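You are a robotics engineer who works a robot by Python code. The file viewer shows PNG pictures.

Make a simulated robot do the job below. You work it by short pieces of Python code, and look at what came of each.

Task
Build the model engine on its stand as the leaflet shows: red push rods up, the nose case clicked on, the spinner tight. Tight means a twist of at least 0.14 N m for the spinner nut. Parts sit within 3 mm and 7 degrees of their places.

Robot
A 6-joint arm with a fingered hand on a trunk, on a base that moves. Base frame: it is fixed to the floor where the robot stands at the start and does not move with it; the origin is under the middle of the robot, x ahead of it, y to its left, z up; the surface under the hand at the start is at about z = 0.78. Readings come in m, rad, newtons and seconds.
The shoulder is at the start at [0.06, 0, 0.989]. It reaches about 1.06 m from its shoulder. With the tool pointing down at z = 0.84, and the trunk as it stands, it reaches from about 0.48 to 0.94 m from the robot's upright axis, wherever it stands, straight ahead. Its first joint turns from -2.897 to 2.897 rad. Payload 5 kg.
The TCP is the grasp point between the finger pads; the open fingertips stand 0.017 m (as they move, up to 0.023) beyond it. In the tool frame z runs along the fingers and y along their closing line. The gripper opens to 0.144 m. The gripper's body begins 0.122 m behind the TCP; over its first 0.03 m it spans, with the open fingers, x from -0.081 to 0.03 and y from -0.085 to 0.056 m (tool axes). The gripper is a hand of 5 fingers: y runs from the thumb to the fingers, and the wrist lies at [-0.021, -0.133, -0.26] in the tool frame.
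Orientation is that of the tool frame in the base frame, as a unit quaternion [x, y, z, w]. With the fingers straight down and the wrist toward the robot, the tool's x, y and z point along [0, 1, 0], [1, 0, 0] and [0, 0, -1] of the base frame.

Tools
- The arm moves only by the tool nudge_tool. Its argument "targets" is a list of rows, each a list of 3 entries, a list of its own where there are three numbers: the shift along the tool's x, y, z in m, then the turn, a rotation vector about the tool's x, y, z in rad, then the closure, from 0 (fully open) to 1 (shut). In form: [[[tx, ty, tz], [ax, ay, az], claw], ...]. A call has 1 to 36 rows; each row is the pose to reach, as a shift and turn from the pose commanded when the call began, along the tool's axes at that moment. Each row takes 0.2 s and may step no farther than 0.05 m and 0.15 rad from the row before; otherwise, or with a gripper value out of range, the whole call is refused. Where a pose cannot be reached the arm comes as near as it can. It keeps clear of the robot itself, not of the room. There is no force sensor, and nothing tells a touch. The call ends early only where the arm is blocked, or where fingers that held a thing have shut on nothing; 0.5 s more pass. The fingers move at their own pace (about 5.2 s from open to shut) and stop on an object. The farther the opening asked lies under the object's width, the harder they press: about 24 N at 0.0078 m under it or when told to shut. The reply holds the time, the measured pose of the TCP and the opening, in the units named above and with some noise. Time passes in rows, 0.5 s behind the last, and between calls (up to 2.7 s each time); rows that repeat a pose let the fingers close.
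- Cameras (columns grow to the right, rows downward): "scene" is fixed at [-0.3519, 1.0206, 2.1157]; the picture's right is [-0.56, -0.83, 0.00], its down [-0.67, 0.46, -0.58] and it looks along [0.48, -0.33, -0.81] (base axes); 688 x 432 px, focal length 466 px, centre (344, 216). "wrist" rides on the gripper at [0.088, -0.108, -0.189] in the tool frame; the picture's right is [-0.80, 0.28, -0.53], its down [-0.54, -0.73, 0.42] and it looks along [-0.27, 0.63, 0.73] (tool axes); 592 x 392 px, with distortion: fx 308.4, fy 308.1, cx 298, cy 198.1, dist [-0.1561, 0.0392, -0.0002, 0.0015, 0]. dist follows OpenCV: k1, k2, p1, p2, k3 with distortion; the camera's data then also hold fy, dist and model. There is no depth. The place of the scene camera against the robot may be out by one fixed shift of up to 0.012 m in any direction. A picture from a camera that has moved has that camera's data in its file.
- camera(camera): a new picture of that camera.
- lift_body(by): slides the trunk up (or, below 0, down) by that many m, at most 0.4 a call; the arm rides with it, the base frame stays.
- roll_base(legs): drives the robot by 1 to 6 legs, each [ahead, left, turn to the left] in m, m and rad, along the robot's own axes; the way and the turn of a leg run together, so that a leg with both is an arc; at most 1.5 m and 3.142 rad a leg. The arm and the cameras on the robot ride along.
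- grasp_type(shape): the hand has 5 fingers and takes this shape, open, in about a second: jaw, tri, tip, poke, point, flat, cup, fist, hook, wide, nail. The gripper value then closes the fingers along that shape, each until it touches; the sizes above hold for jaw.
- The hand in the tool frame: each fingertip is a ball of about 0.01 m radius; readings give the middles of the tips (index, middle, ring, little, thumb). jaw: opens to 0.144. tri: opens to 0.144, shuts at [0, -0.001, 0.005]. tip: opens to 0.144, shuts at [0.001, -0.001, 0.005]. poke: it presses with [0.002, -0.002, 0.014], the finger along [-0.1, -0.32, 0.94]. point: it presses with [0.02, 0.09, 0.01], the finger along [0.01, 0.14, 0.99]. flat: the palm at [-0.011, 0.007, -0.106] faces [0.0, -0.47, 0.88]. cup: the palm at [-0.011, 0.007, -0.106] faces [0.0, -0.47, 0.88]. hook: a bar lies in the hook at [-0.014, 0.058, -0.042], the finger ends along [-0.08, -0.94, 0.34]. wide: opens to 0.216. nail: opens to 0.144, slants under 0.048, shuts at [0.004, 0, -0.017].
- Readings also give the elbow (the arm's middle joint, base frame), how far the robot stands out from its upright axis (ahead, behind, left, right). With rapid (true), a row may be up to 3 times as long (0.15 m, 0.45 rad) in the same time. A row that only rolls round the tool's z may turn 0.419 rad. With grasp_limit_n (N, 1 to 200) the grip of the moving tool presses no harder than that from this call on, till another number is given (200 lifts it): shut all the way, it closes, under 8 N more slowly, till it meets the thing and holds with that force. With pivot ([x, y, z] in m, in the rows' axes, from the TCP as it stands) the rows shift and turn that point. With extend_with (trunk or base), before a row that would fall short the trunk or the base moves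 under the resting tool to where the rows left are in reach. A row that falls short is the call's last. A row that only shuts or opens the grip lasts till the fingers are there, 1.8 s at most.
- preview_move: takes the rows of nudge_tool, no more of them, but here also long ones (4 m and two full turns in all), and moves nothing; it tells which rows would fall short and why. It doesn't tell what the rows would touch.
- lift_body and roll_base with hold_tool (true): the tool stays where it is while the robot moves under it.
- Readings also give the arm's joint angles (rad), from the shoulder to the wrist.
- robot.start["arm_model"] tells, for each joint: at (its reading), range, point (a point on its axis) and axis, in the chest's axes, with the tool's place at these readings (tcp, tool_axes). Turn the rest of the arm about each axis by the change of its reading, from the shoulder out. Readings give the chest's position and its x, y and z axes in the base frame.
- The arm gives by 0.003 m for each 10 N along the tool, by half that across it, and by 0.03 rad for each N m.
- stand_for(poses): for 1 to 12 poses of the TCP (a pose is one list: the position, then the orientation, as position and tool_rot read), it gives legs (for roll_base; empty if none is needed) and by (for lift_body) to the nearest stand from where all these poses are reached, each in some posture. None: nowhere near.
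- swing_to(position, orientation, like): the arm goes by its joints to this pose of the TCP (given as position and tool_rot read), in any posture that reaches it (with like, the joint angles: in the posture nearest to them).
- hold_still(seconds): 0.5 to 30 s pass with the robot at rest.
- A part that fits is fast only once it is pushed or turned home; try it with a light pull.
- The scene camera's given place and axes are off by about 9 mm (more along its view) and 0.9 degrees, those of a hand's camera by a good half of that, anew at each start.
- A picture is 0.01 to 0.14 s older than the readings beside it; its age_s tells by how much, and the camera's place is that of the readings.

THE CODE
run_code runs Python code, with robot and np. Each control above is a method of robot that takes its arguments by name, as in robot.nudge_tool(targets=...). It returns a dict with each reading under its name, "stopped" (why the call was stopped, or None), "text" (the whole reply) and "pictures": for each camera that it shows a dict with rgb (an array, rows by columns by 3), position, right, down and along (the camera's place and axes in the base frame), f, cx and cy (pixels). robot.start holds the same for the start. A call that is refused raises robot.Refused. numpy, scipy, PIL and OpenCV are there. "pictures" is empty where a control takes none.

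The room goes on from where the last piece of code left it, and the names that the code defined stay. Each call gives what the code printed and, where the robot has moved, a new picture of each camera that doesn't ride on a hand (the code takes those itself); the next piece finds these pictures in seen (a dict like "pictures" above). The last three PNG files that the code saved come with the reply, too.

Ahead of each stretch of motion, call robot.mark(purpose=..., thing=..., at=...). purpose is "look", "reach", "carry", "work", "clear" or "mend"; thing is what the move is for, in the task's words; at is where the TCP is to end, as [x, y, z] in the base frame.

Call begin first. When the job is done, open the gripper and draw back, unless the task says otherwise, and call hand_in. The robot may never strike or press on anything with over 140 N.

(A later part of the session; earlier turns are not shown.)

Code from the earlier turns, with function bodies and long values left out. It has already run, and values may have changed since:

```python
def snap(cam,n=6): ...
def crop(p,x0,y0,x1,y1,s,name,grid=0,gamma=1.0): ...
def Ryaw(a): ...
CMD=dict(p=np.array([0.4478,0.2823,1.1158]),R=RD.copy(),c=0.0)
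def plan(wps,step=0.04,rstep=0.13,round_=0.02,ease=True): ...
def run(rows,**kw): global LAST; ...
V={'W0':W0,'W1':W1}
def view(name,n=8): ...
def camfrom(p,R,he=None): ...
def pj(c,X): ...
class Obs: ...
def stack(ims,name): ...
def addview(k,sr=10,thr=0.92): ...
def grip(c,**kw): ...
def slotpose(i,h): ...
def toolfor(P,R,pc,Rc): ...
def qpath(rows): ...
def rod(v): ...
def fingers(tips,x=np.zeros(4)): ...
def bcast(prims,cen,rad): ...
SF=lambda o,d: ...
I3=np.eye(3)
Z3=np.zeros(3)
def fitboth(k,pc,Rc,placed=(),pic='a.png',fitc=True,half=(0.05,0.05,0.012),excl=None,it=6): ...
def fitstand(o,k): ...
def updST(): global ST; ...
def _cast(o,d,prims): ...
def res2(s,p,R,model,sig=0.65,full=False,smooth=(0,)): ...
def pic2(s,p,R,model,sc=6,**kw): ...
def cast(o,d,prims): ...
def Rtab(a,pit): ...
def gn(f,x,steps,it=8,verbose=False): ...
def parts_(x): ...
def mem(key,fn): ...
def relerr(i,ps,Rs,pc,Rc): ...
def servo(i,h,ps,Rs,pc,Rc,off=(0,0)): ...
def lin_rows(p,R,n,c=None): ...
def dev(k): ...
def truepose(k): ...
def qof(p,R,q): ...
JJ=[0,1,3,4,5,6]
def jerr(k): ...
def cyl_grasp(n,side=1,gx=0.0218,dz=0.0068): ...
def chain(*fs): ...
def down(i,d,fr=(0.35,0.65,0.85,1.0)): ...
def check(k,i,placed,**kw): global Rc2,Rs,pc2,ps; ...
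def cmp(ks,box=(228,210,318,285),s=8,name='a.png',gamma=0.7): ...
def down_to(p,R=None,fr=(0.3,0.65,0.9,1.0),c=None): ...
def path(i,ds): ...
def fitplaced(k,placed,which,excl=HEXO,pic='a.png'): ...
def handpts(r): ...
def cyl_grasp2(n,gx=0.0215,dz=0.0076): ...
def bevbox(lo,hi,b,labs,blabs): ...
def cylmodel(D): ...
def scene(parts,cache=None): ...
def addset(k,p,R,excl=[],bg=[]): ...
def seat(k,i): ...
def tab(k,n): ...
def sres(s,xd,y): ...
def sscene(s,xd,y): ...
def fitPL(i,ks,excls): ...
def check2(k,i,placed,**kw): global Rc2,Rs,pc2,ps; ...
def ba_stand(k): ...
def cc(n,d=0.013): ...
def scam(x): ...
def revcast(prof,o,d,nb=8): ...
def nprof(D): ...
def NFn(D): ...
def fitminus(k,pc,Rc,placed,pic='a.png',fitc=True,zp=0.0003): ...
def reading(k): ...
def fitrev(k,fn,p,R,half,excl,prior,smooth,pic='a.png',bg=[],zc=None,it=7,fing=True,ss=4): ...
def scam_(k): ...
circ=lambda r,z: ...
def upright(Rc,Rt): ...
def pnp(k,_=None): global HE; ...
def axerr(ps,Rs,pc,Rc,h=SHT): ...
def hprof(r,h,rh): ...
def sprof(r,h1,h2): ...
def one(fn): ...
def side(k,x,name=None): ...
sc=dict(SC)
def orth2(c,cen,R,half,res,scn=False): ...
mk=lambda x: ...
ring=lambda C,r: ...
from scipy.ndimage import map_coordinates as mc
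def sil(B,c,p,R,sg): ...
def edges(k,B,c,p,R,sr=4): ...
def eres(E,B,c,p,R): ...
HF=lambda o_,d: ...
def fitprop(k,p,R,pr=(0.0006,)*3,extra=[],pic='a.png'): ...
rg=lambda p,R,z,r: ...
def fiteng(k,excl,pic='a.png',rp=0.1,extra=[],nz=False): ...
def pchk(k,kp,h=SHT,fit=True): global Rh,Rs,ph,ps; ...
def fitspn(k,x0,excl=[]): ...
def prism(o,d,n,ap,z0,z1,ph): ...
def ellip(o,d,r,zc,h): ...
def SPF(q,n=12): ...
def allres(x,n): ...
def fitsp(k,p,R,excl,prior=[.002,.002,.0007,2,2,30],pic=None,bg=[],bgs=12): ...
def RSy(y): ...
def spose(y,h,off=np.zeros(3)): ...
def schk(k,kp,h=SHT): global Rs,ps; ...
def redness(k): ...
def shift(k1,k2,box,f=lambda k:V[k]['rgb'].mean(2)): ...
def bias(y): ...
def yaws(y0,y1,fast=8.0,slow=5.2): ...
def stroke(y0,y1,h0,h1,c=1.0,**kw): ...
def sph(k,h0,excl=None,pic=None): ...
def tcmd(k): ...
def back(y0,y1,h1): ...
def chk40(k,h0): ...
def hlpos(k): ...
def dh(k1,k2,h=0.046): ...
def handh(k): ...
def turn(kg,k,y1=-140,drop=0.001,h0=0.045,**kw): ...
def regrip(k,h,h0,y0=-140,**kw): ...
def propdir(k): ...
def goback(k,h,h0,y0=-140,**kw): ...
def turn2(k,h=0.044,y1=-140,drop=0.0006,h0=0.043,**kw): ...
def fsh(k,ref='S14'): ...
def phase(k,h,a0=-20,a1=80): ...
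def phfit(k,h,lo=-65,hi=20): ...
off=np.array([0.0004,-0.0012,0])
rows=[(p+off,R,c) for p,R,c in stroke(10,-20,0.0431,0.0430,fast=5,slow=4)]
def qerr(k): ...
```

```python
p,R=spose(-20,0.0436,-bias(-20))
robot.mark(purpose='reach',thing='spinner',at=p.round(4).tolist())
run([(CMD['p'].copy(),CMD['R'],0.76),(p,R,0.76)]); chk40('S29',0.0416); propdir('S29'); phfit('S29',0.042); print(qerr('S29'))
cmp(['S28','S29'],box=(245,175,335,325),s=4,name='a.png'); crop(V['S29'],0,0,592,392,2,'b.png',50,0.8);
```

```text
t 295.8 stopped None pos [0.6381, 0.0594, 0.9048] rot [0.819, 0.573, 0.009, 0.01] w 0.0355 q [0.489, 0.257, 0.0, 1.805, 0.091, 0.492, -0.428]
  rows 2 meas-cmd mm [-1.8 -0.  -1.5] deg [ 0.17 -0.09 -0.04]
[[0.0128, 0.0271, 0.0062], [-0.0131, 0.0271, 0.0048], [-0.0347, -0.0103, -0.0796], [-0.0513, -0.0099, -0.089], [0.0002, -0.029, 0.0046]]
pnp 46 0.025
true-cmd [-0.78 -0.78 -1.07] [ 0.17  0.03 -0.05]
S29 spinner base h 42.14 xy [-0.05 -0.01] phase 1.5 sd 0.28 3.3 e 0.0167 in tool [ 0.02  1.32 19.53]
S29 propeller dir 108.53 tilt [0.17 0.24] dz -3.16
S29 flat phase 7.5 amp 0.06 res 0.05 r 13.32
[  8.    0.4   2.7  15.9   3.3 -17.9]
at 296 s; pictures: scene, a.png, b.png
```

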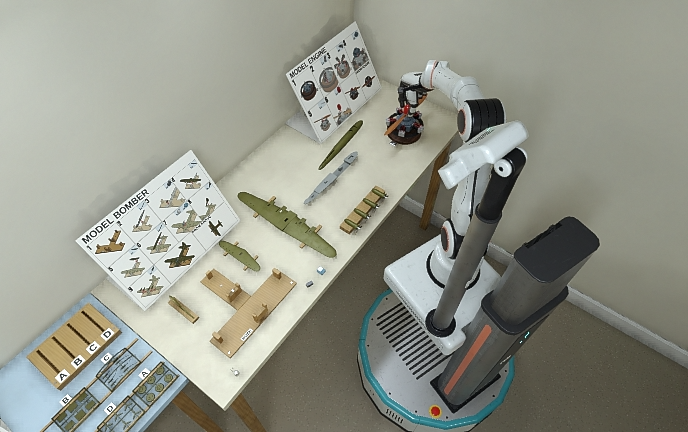

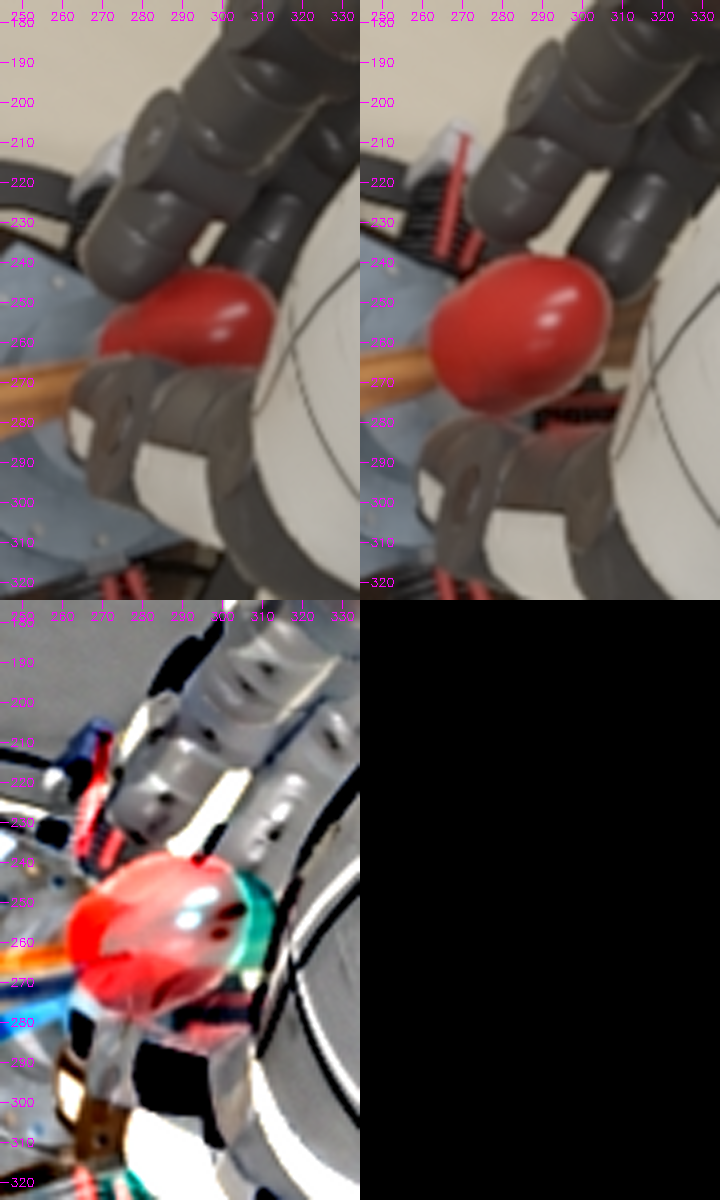

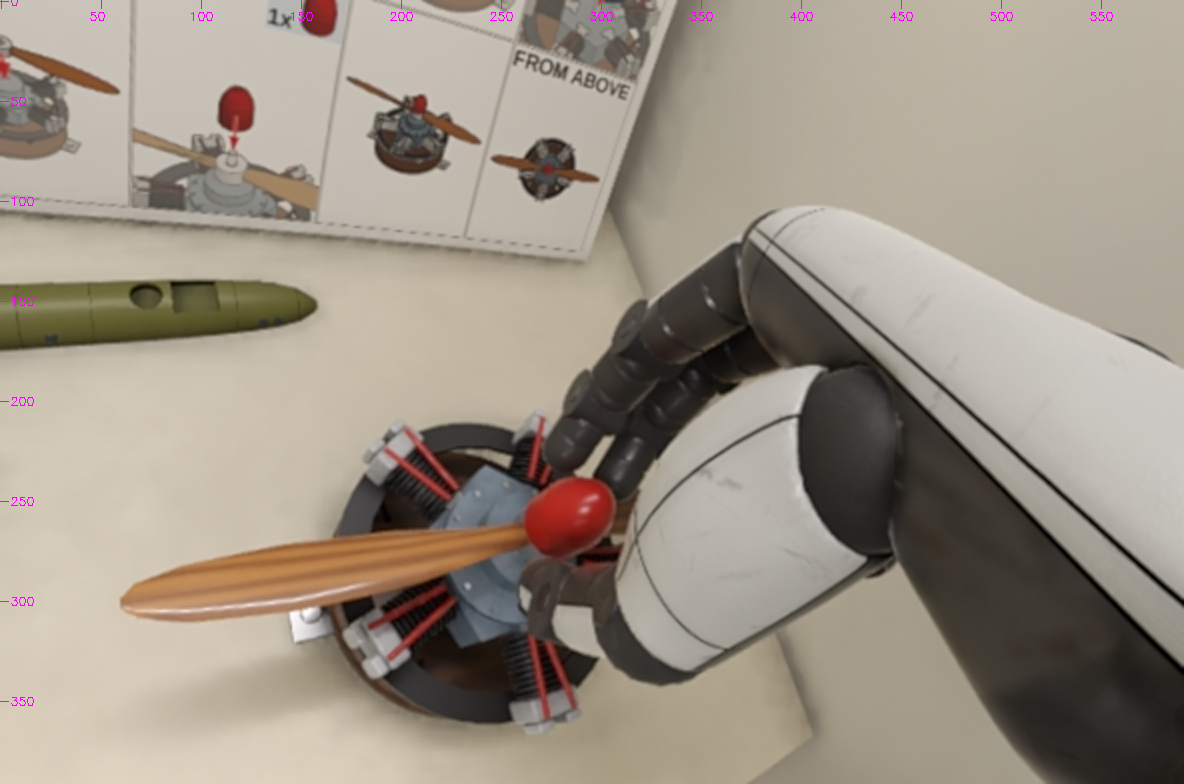

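```python
robot.mark(purpose='work',thing='spinner',at=spose(-40,0.0436)[0].round(4).tolist())
p,R=spose(-20,0.0436,-bias(-20)+[0.0003,-0.0004,0])
run([(p,R,0.77),(p,R,1.0)],grasp_limit_n=22); chk40('S30',0.0418)
rows=[(p+[0.0003,-0.0004,0]-0.0006*R[:,0],R,c) for p,R,c in stroke(-20,-40,0.0436,0.0436,fast=3,slow=3)]
run(rows); chk40('S31',0.0418); fsh('S31','S30'); print(qerr('S30'),qerr('S31'))
cmp(['S30','S31'],box=(245,175,335,325),s=4,name='a.png'); crop(V['S31'],120,100,420,392,3,'b.png',50,0.8);
```

```text
t 297.5 stopped None pos [0.6408, 0.0593, 0.9057] rot [0.819, 0.573, 0.009, 0.01] w 0.021 q [0.487, 0.258, 0.0, 1.801, 0.089, 0.492, -0.426]
  rows 2 meas-cmd mm [ 0.6  0.3 -0.6] deg [ 0.17 -0.09 -0.04]
[[0.0128, 0.0191, 0.0056], [-0.0134, 0.0187, 0.0051], [-0.0351, -0.0093, -0.0874], [-0.0506, -0.0097, -0.0953], [0.0001, -0.0225, 0.0032]]
pnp 46 0.023
true-cmd [ 0.43 -0.09 -1.04] [ 0.18 -0.02 -0.04]
S30 spinner base h 41.65 xy [-0.03 -0.  ] phase 5.0 sd 0.29 4.1 e 0.0156 in tool [-0.8  -0.04 20.01]
t 299.5 stopped None pos [0.6407, 0.0608, 0.9051] rot [0.904, 0.428, 0.007, 0.012] w 0.0197 q [0.391, 0.248, 0.0, 1.815, -0.552, 0.534, 0.476]
  rows 7 meas-cmd mm [ 0.7  2.  -1.2] deg [ 0.05 -0.15  0.67]
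[[0.0132, 0.0166, 0.0052], [-0.0124, 0.0193, 0.0058], [-0.0351, -0.0058, -0.0933], [-0.0519, -0.0085, -0.0998], [-0.0037, -0.0196, 0.0026]]
pnp 29 0.02
true-cmd [ 1.11  1.16 -1.43] [-0.04  0.03  0.6 ]
S31 spinner base h 41.47 xy [-0.2   0.03] phase 11.7 sd 0.27 3.6 e 0.0136 in tool [-1.52  0.47 19.86]
S31 thumb [ 0.09 -0.  ] index [0.01 0.01] mid [-0.04 -0.03]
[  5.6   0.2   0.2  13.6   2.8 -15. ] [  5.8  -2.2   4.1  25.  -12.  -27.5]
at 299 s; pictures: scene, a.png, b.png
```

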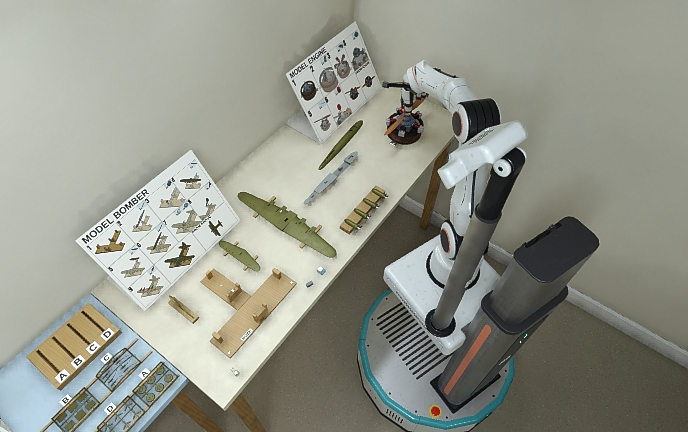

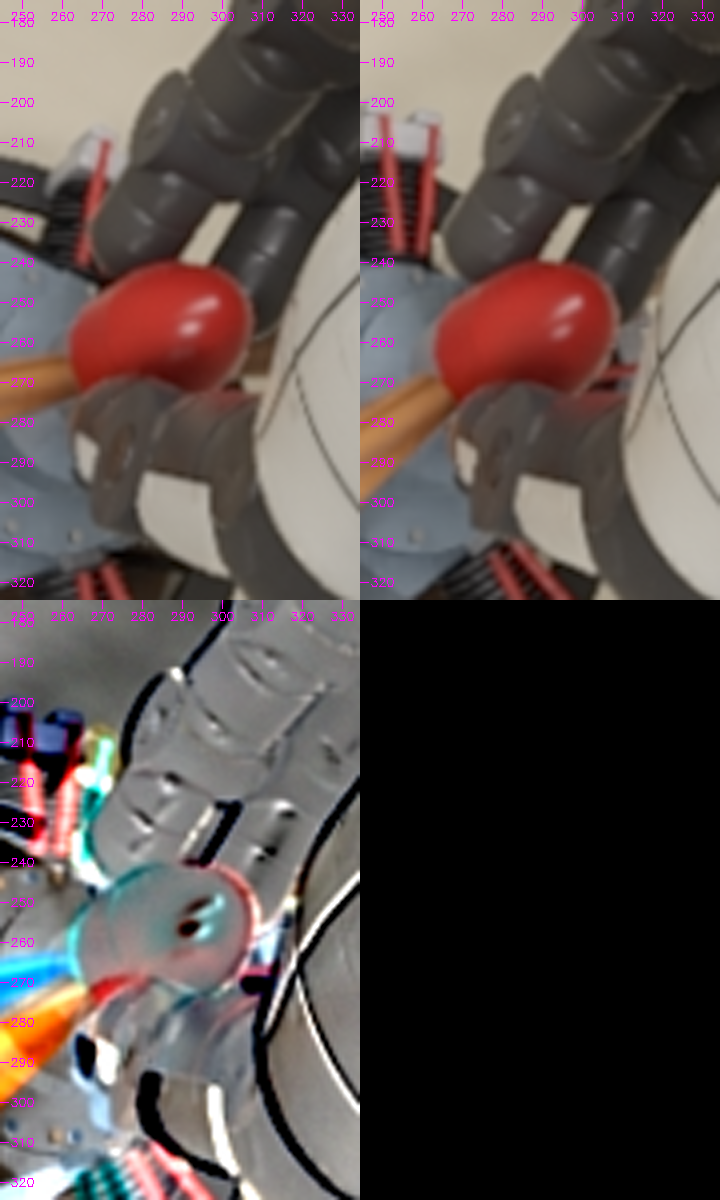

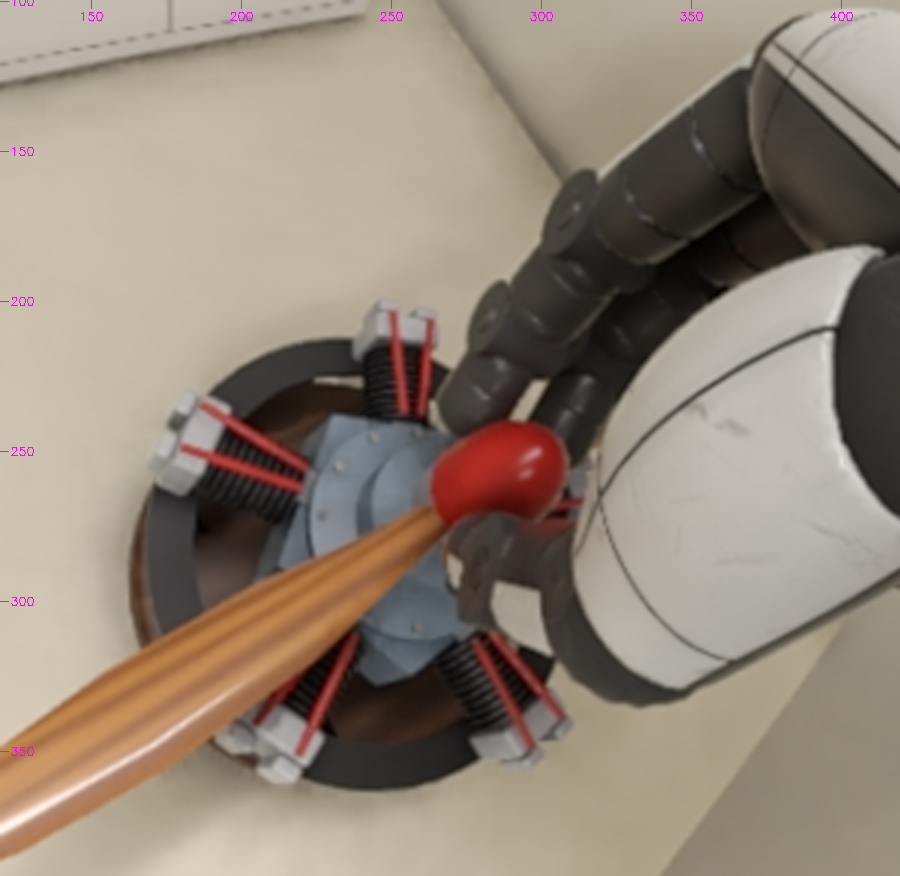

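```python
pe=np.array([0.585,0.075,0.99])
robot.mark(purpose='clear',thing='spinner',at=pe.tolist())
p0=CMD['p'].copy()
rows=chain(lambda:[(p0,CMD['R'],0.70)],lambda:plan([(np.r_[p0[:2],0.96],None,0.55),(pe,Ryaw(-25),0.2)],step=0.014,rstep=0.06,round_=0.012))
rows.append((rows[-1][0],rows[-1][1],0.0))
run(rows)
view('Z1',10); pnp('Z1'); propdir('Z1')
crop(V['Z1'],0,0,592,392,2,'a.png',50,0.8)
sc['rgb']=snap('scene',10)['rgb']; s0=robot.start['pictures']['scene']['rgb'].astype(np.float32)
stack([crop(s0,0,10,480,432,2,None),crop(sc,0,10,480,432,2,None)],'b.png')
g=np.median(s0[200:380,150:300],axis=(0,1))/np.median(sc['rgb'][200:380,150:300],axis=(0,1))
crop(np.clip(128+2*(sc['rgb']*g-s0),0,255),0,10,480,432,2,'c.png');
```

```text
t 304.6 stopped None pos [0.5859, 0.0754, 0.9898] rot [0.843, 0.538, -0.001, 0.0] w 0.1381 q [0.483, 0.047, 0.0, 1.838, -0.138, 0.712, -0.262]
  rows 13 meas-cmd mm [ 0.9  0.4 -0.2] deg [-0.06  0.1   0.09]
pnp 49 0.024
Z1 propeller dir 108.77 tilt [ 0.93 -0.07] dz -0.92
at 305 s; pictures: scene, a.png, b.png, c.png
```

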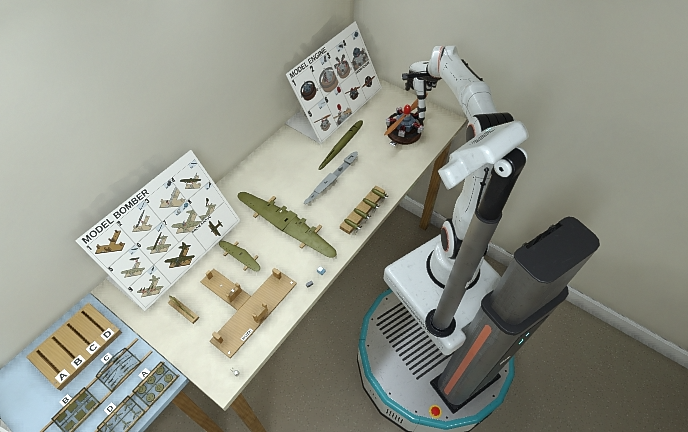

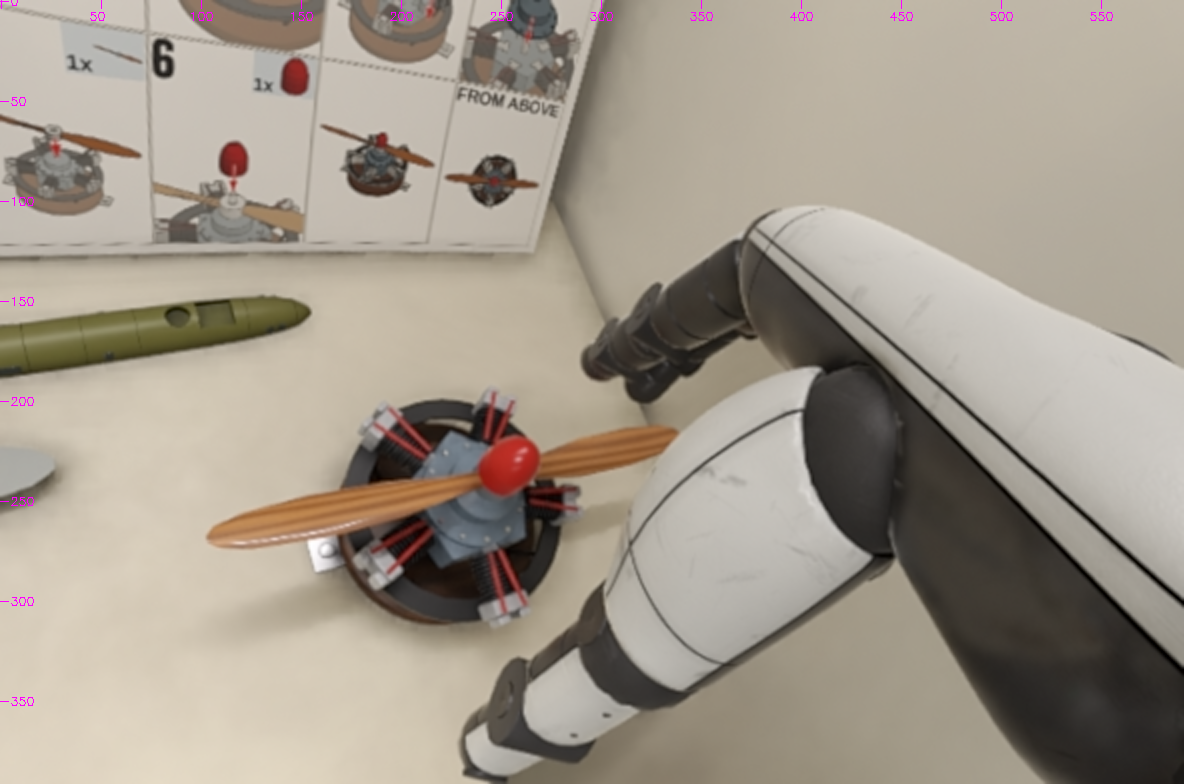

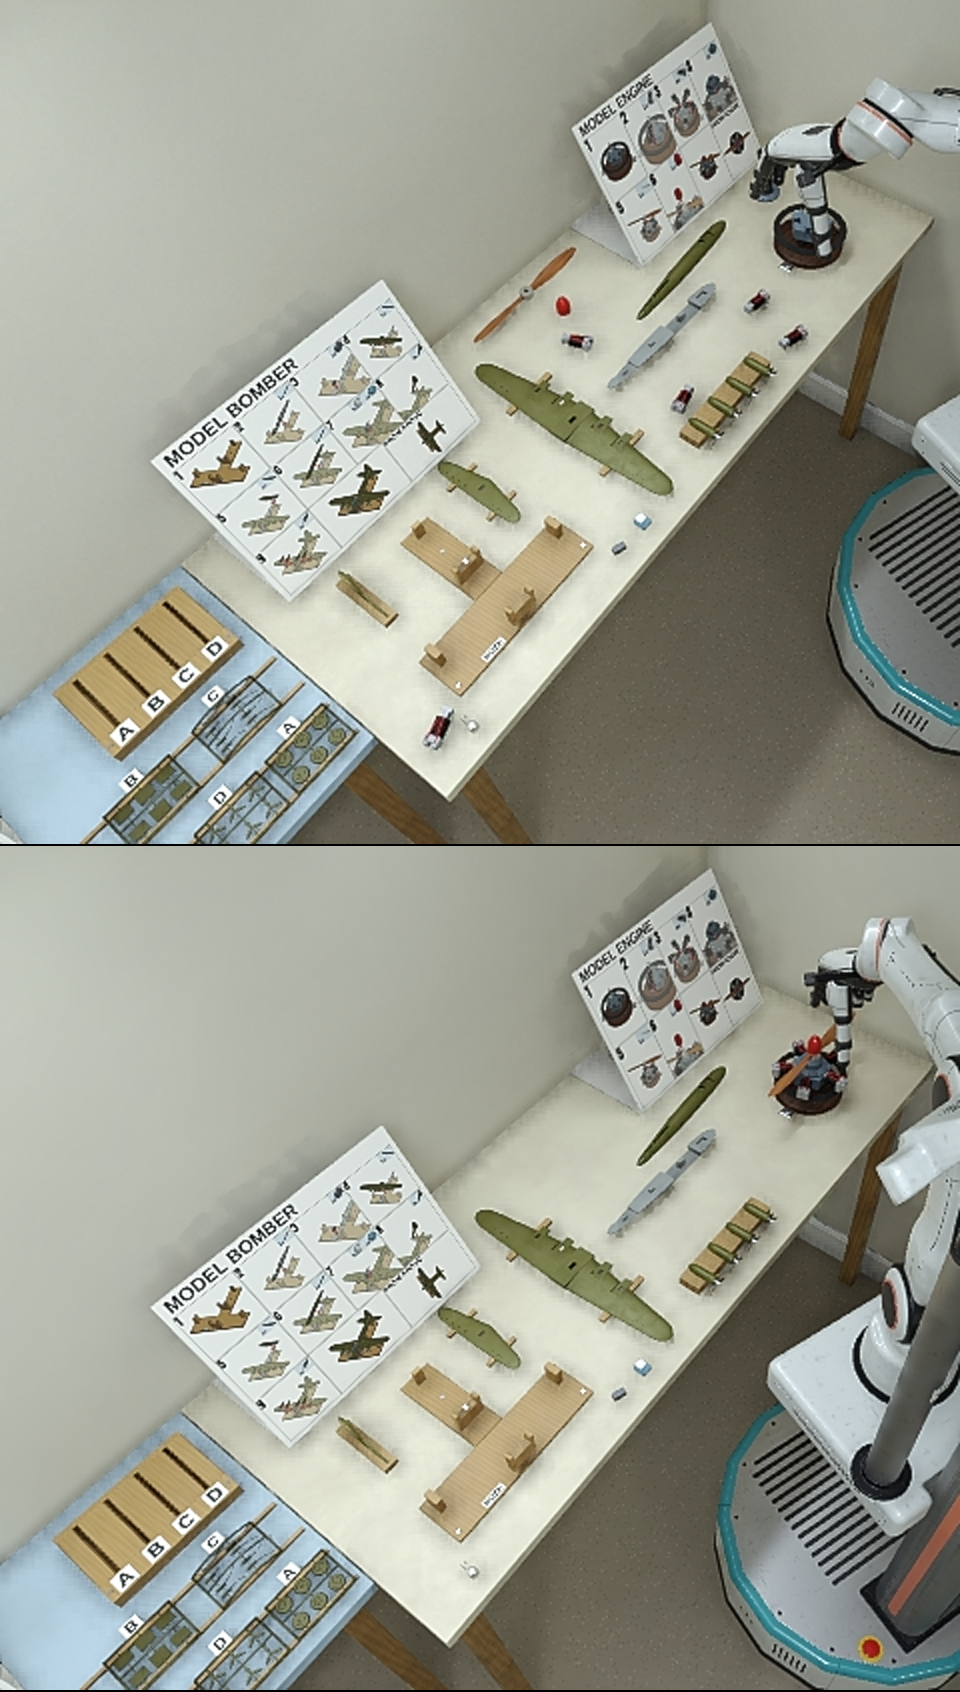

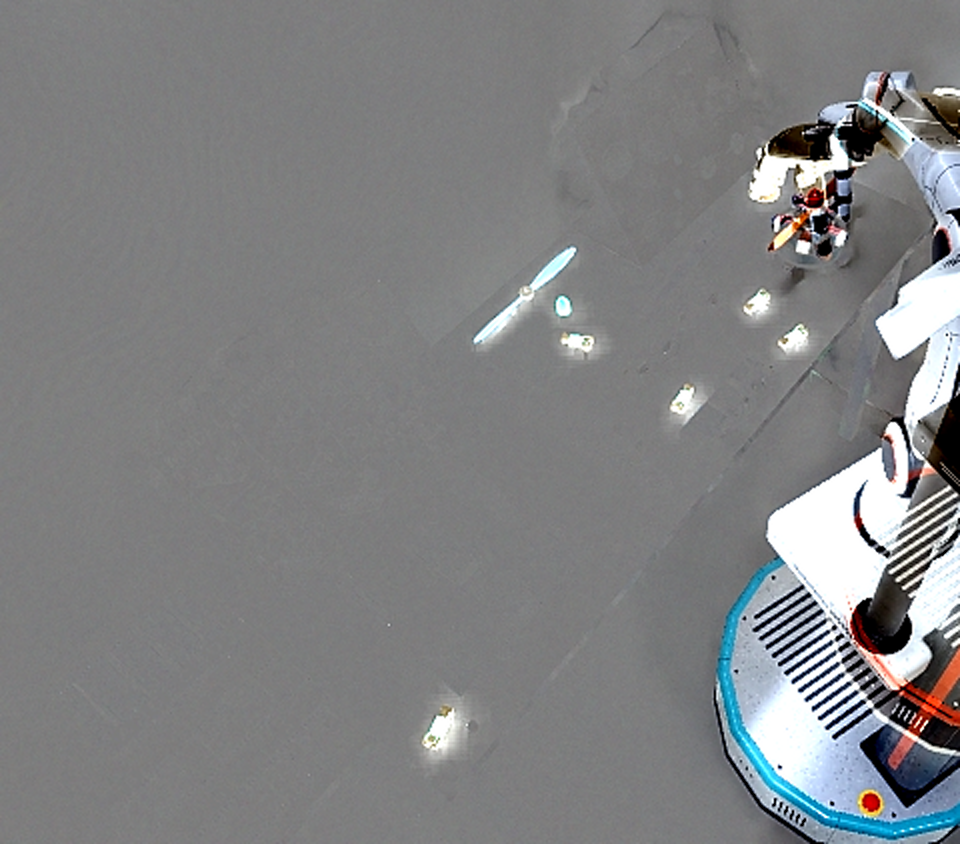

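```python
ZEX=[(100,262),(160,245),(238,233),(240,222),(255,214),(268,219),(300,212),(345,208),(345,228),(272,243),(266,252),(262,266),(244,272),(224,266),(218,256),(170,272),(100,278)]
fitplaced('Z1',[0,1,2,3,4],[0,1,2,3,4],excl=ZEX,pic='a.png')
sph('Z1',0.042,excl=[]); crop(V['Z1'],95,180,350,325,5,'b.png',0,0.7);
```

```text
slot 0 offset mm [ 0.47 -0.44  0.31] deg [-0.03 -0.29 -0.43] e 0.01
slot 1 offset mm [-0.38  0.51 -0.13] deg [ 0.63 -0.91  0.03] e 0.0119
slot 2 offset mm [-0.09 -0.02 -0.62] deg [-0.03 -0.06 -0.44] e 0.0093
slot 3 offset mm [0.04 0.19 0.01] deg [-0.57 -1.59  0.25] e 0.0102
slot 4 offset mm [-0.07  0.25  0.02] deg [-0.06 -0.26  3.24] e 0.0151
Z1 e 0.0108
Z1 spinner base h 41.51 xy [-0.19 -0.06] phase 6.5 sd 0.36 3.0 e 0.0207 in tool [  8.47  56.24 104.01]
at 305 s; pictures: a.png, b.png
```

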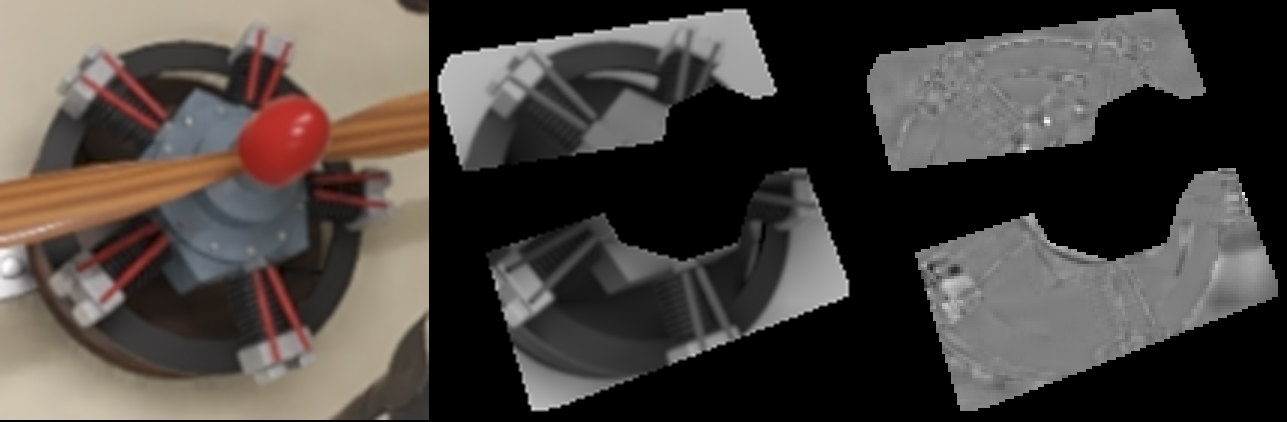

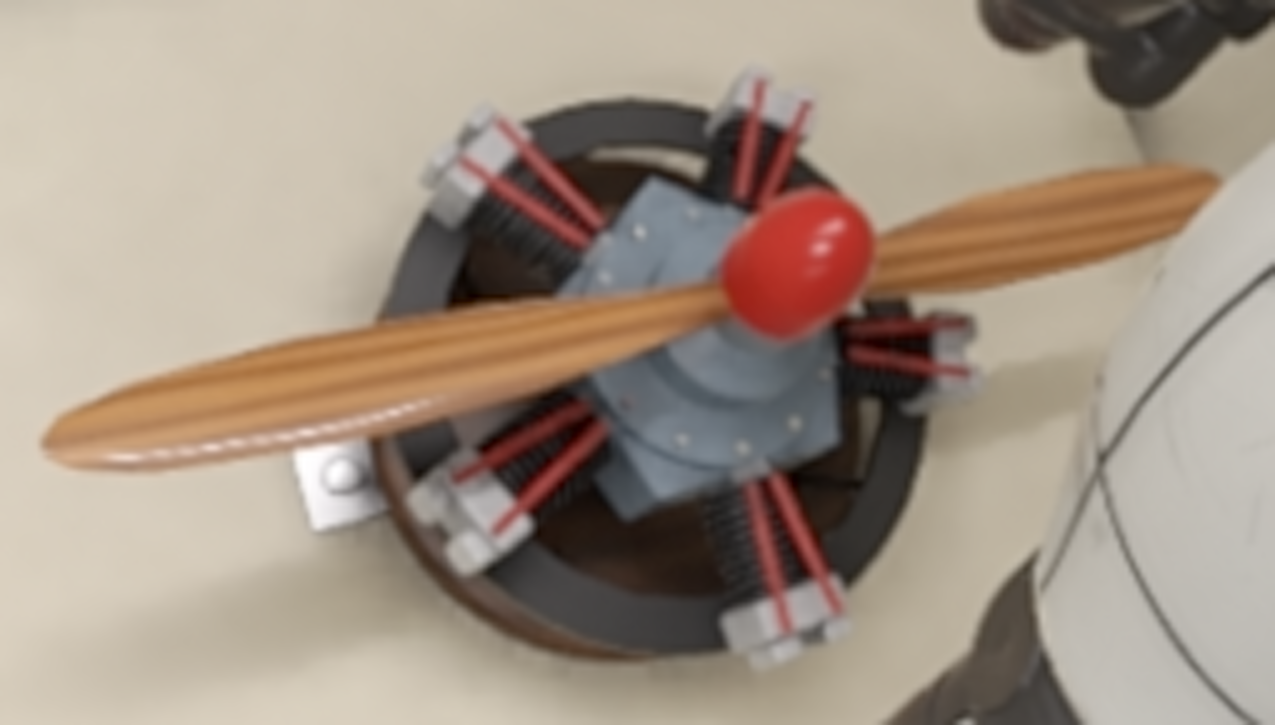

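Request:
hand_in()

```text
Handed in.
```

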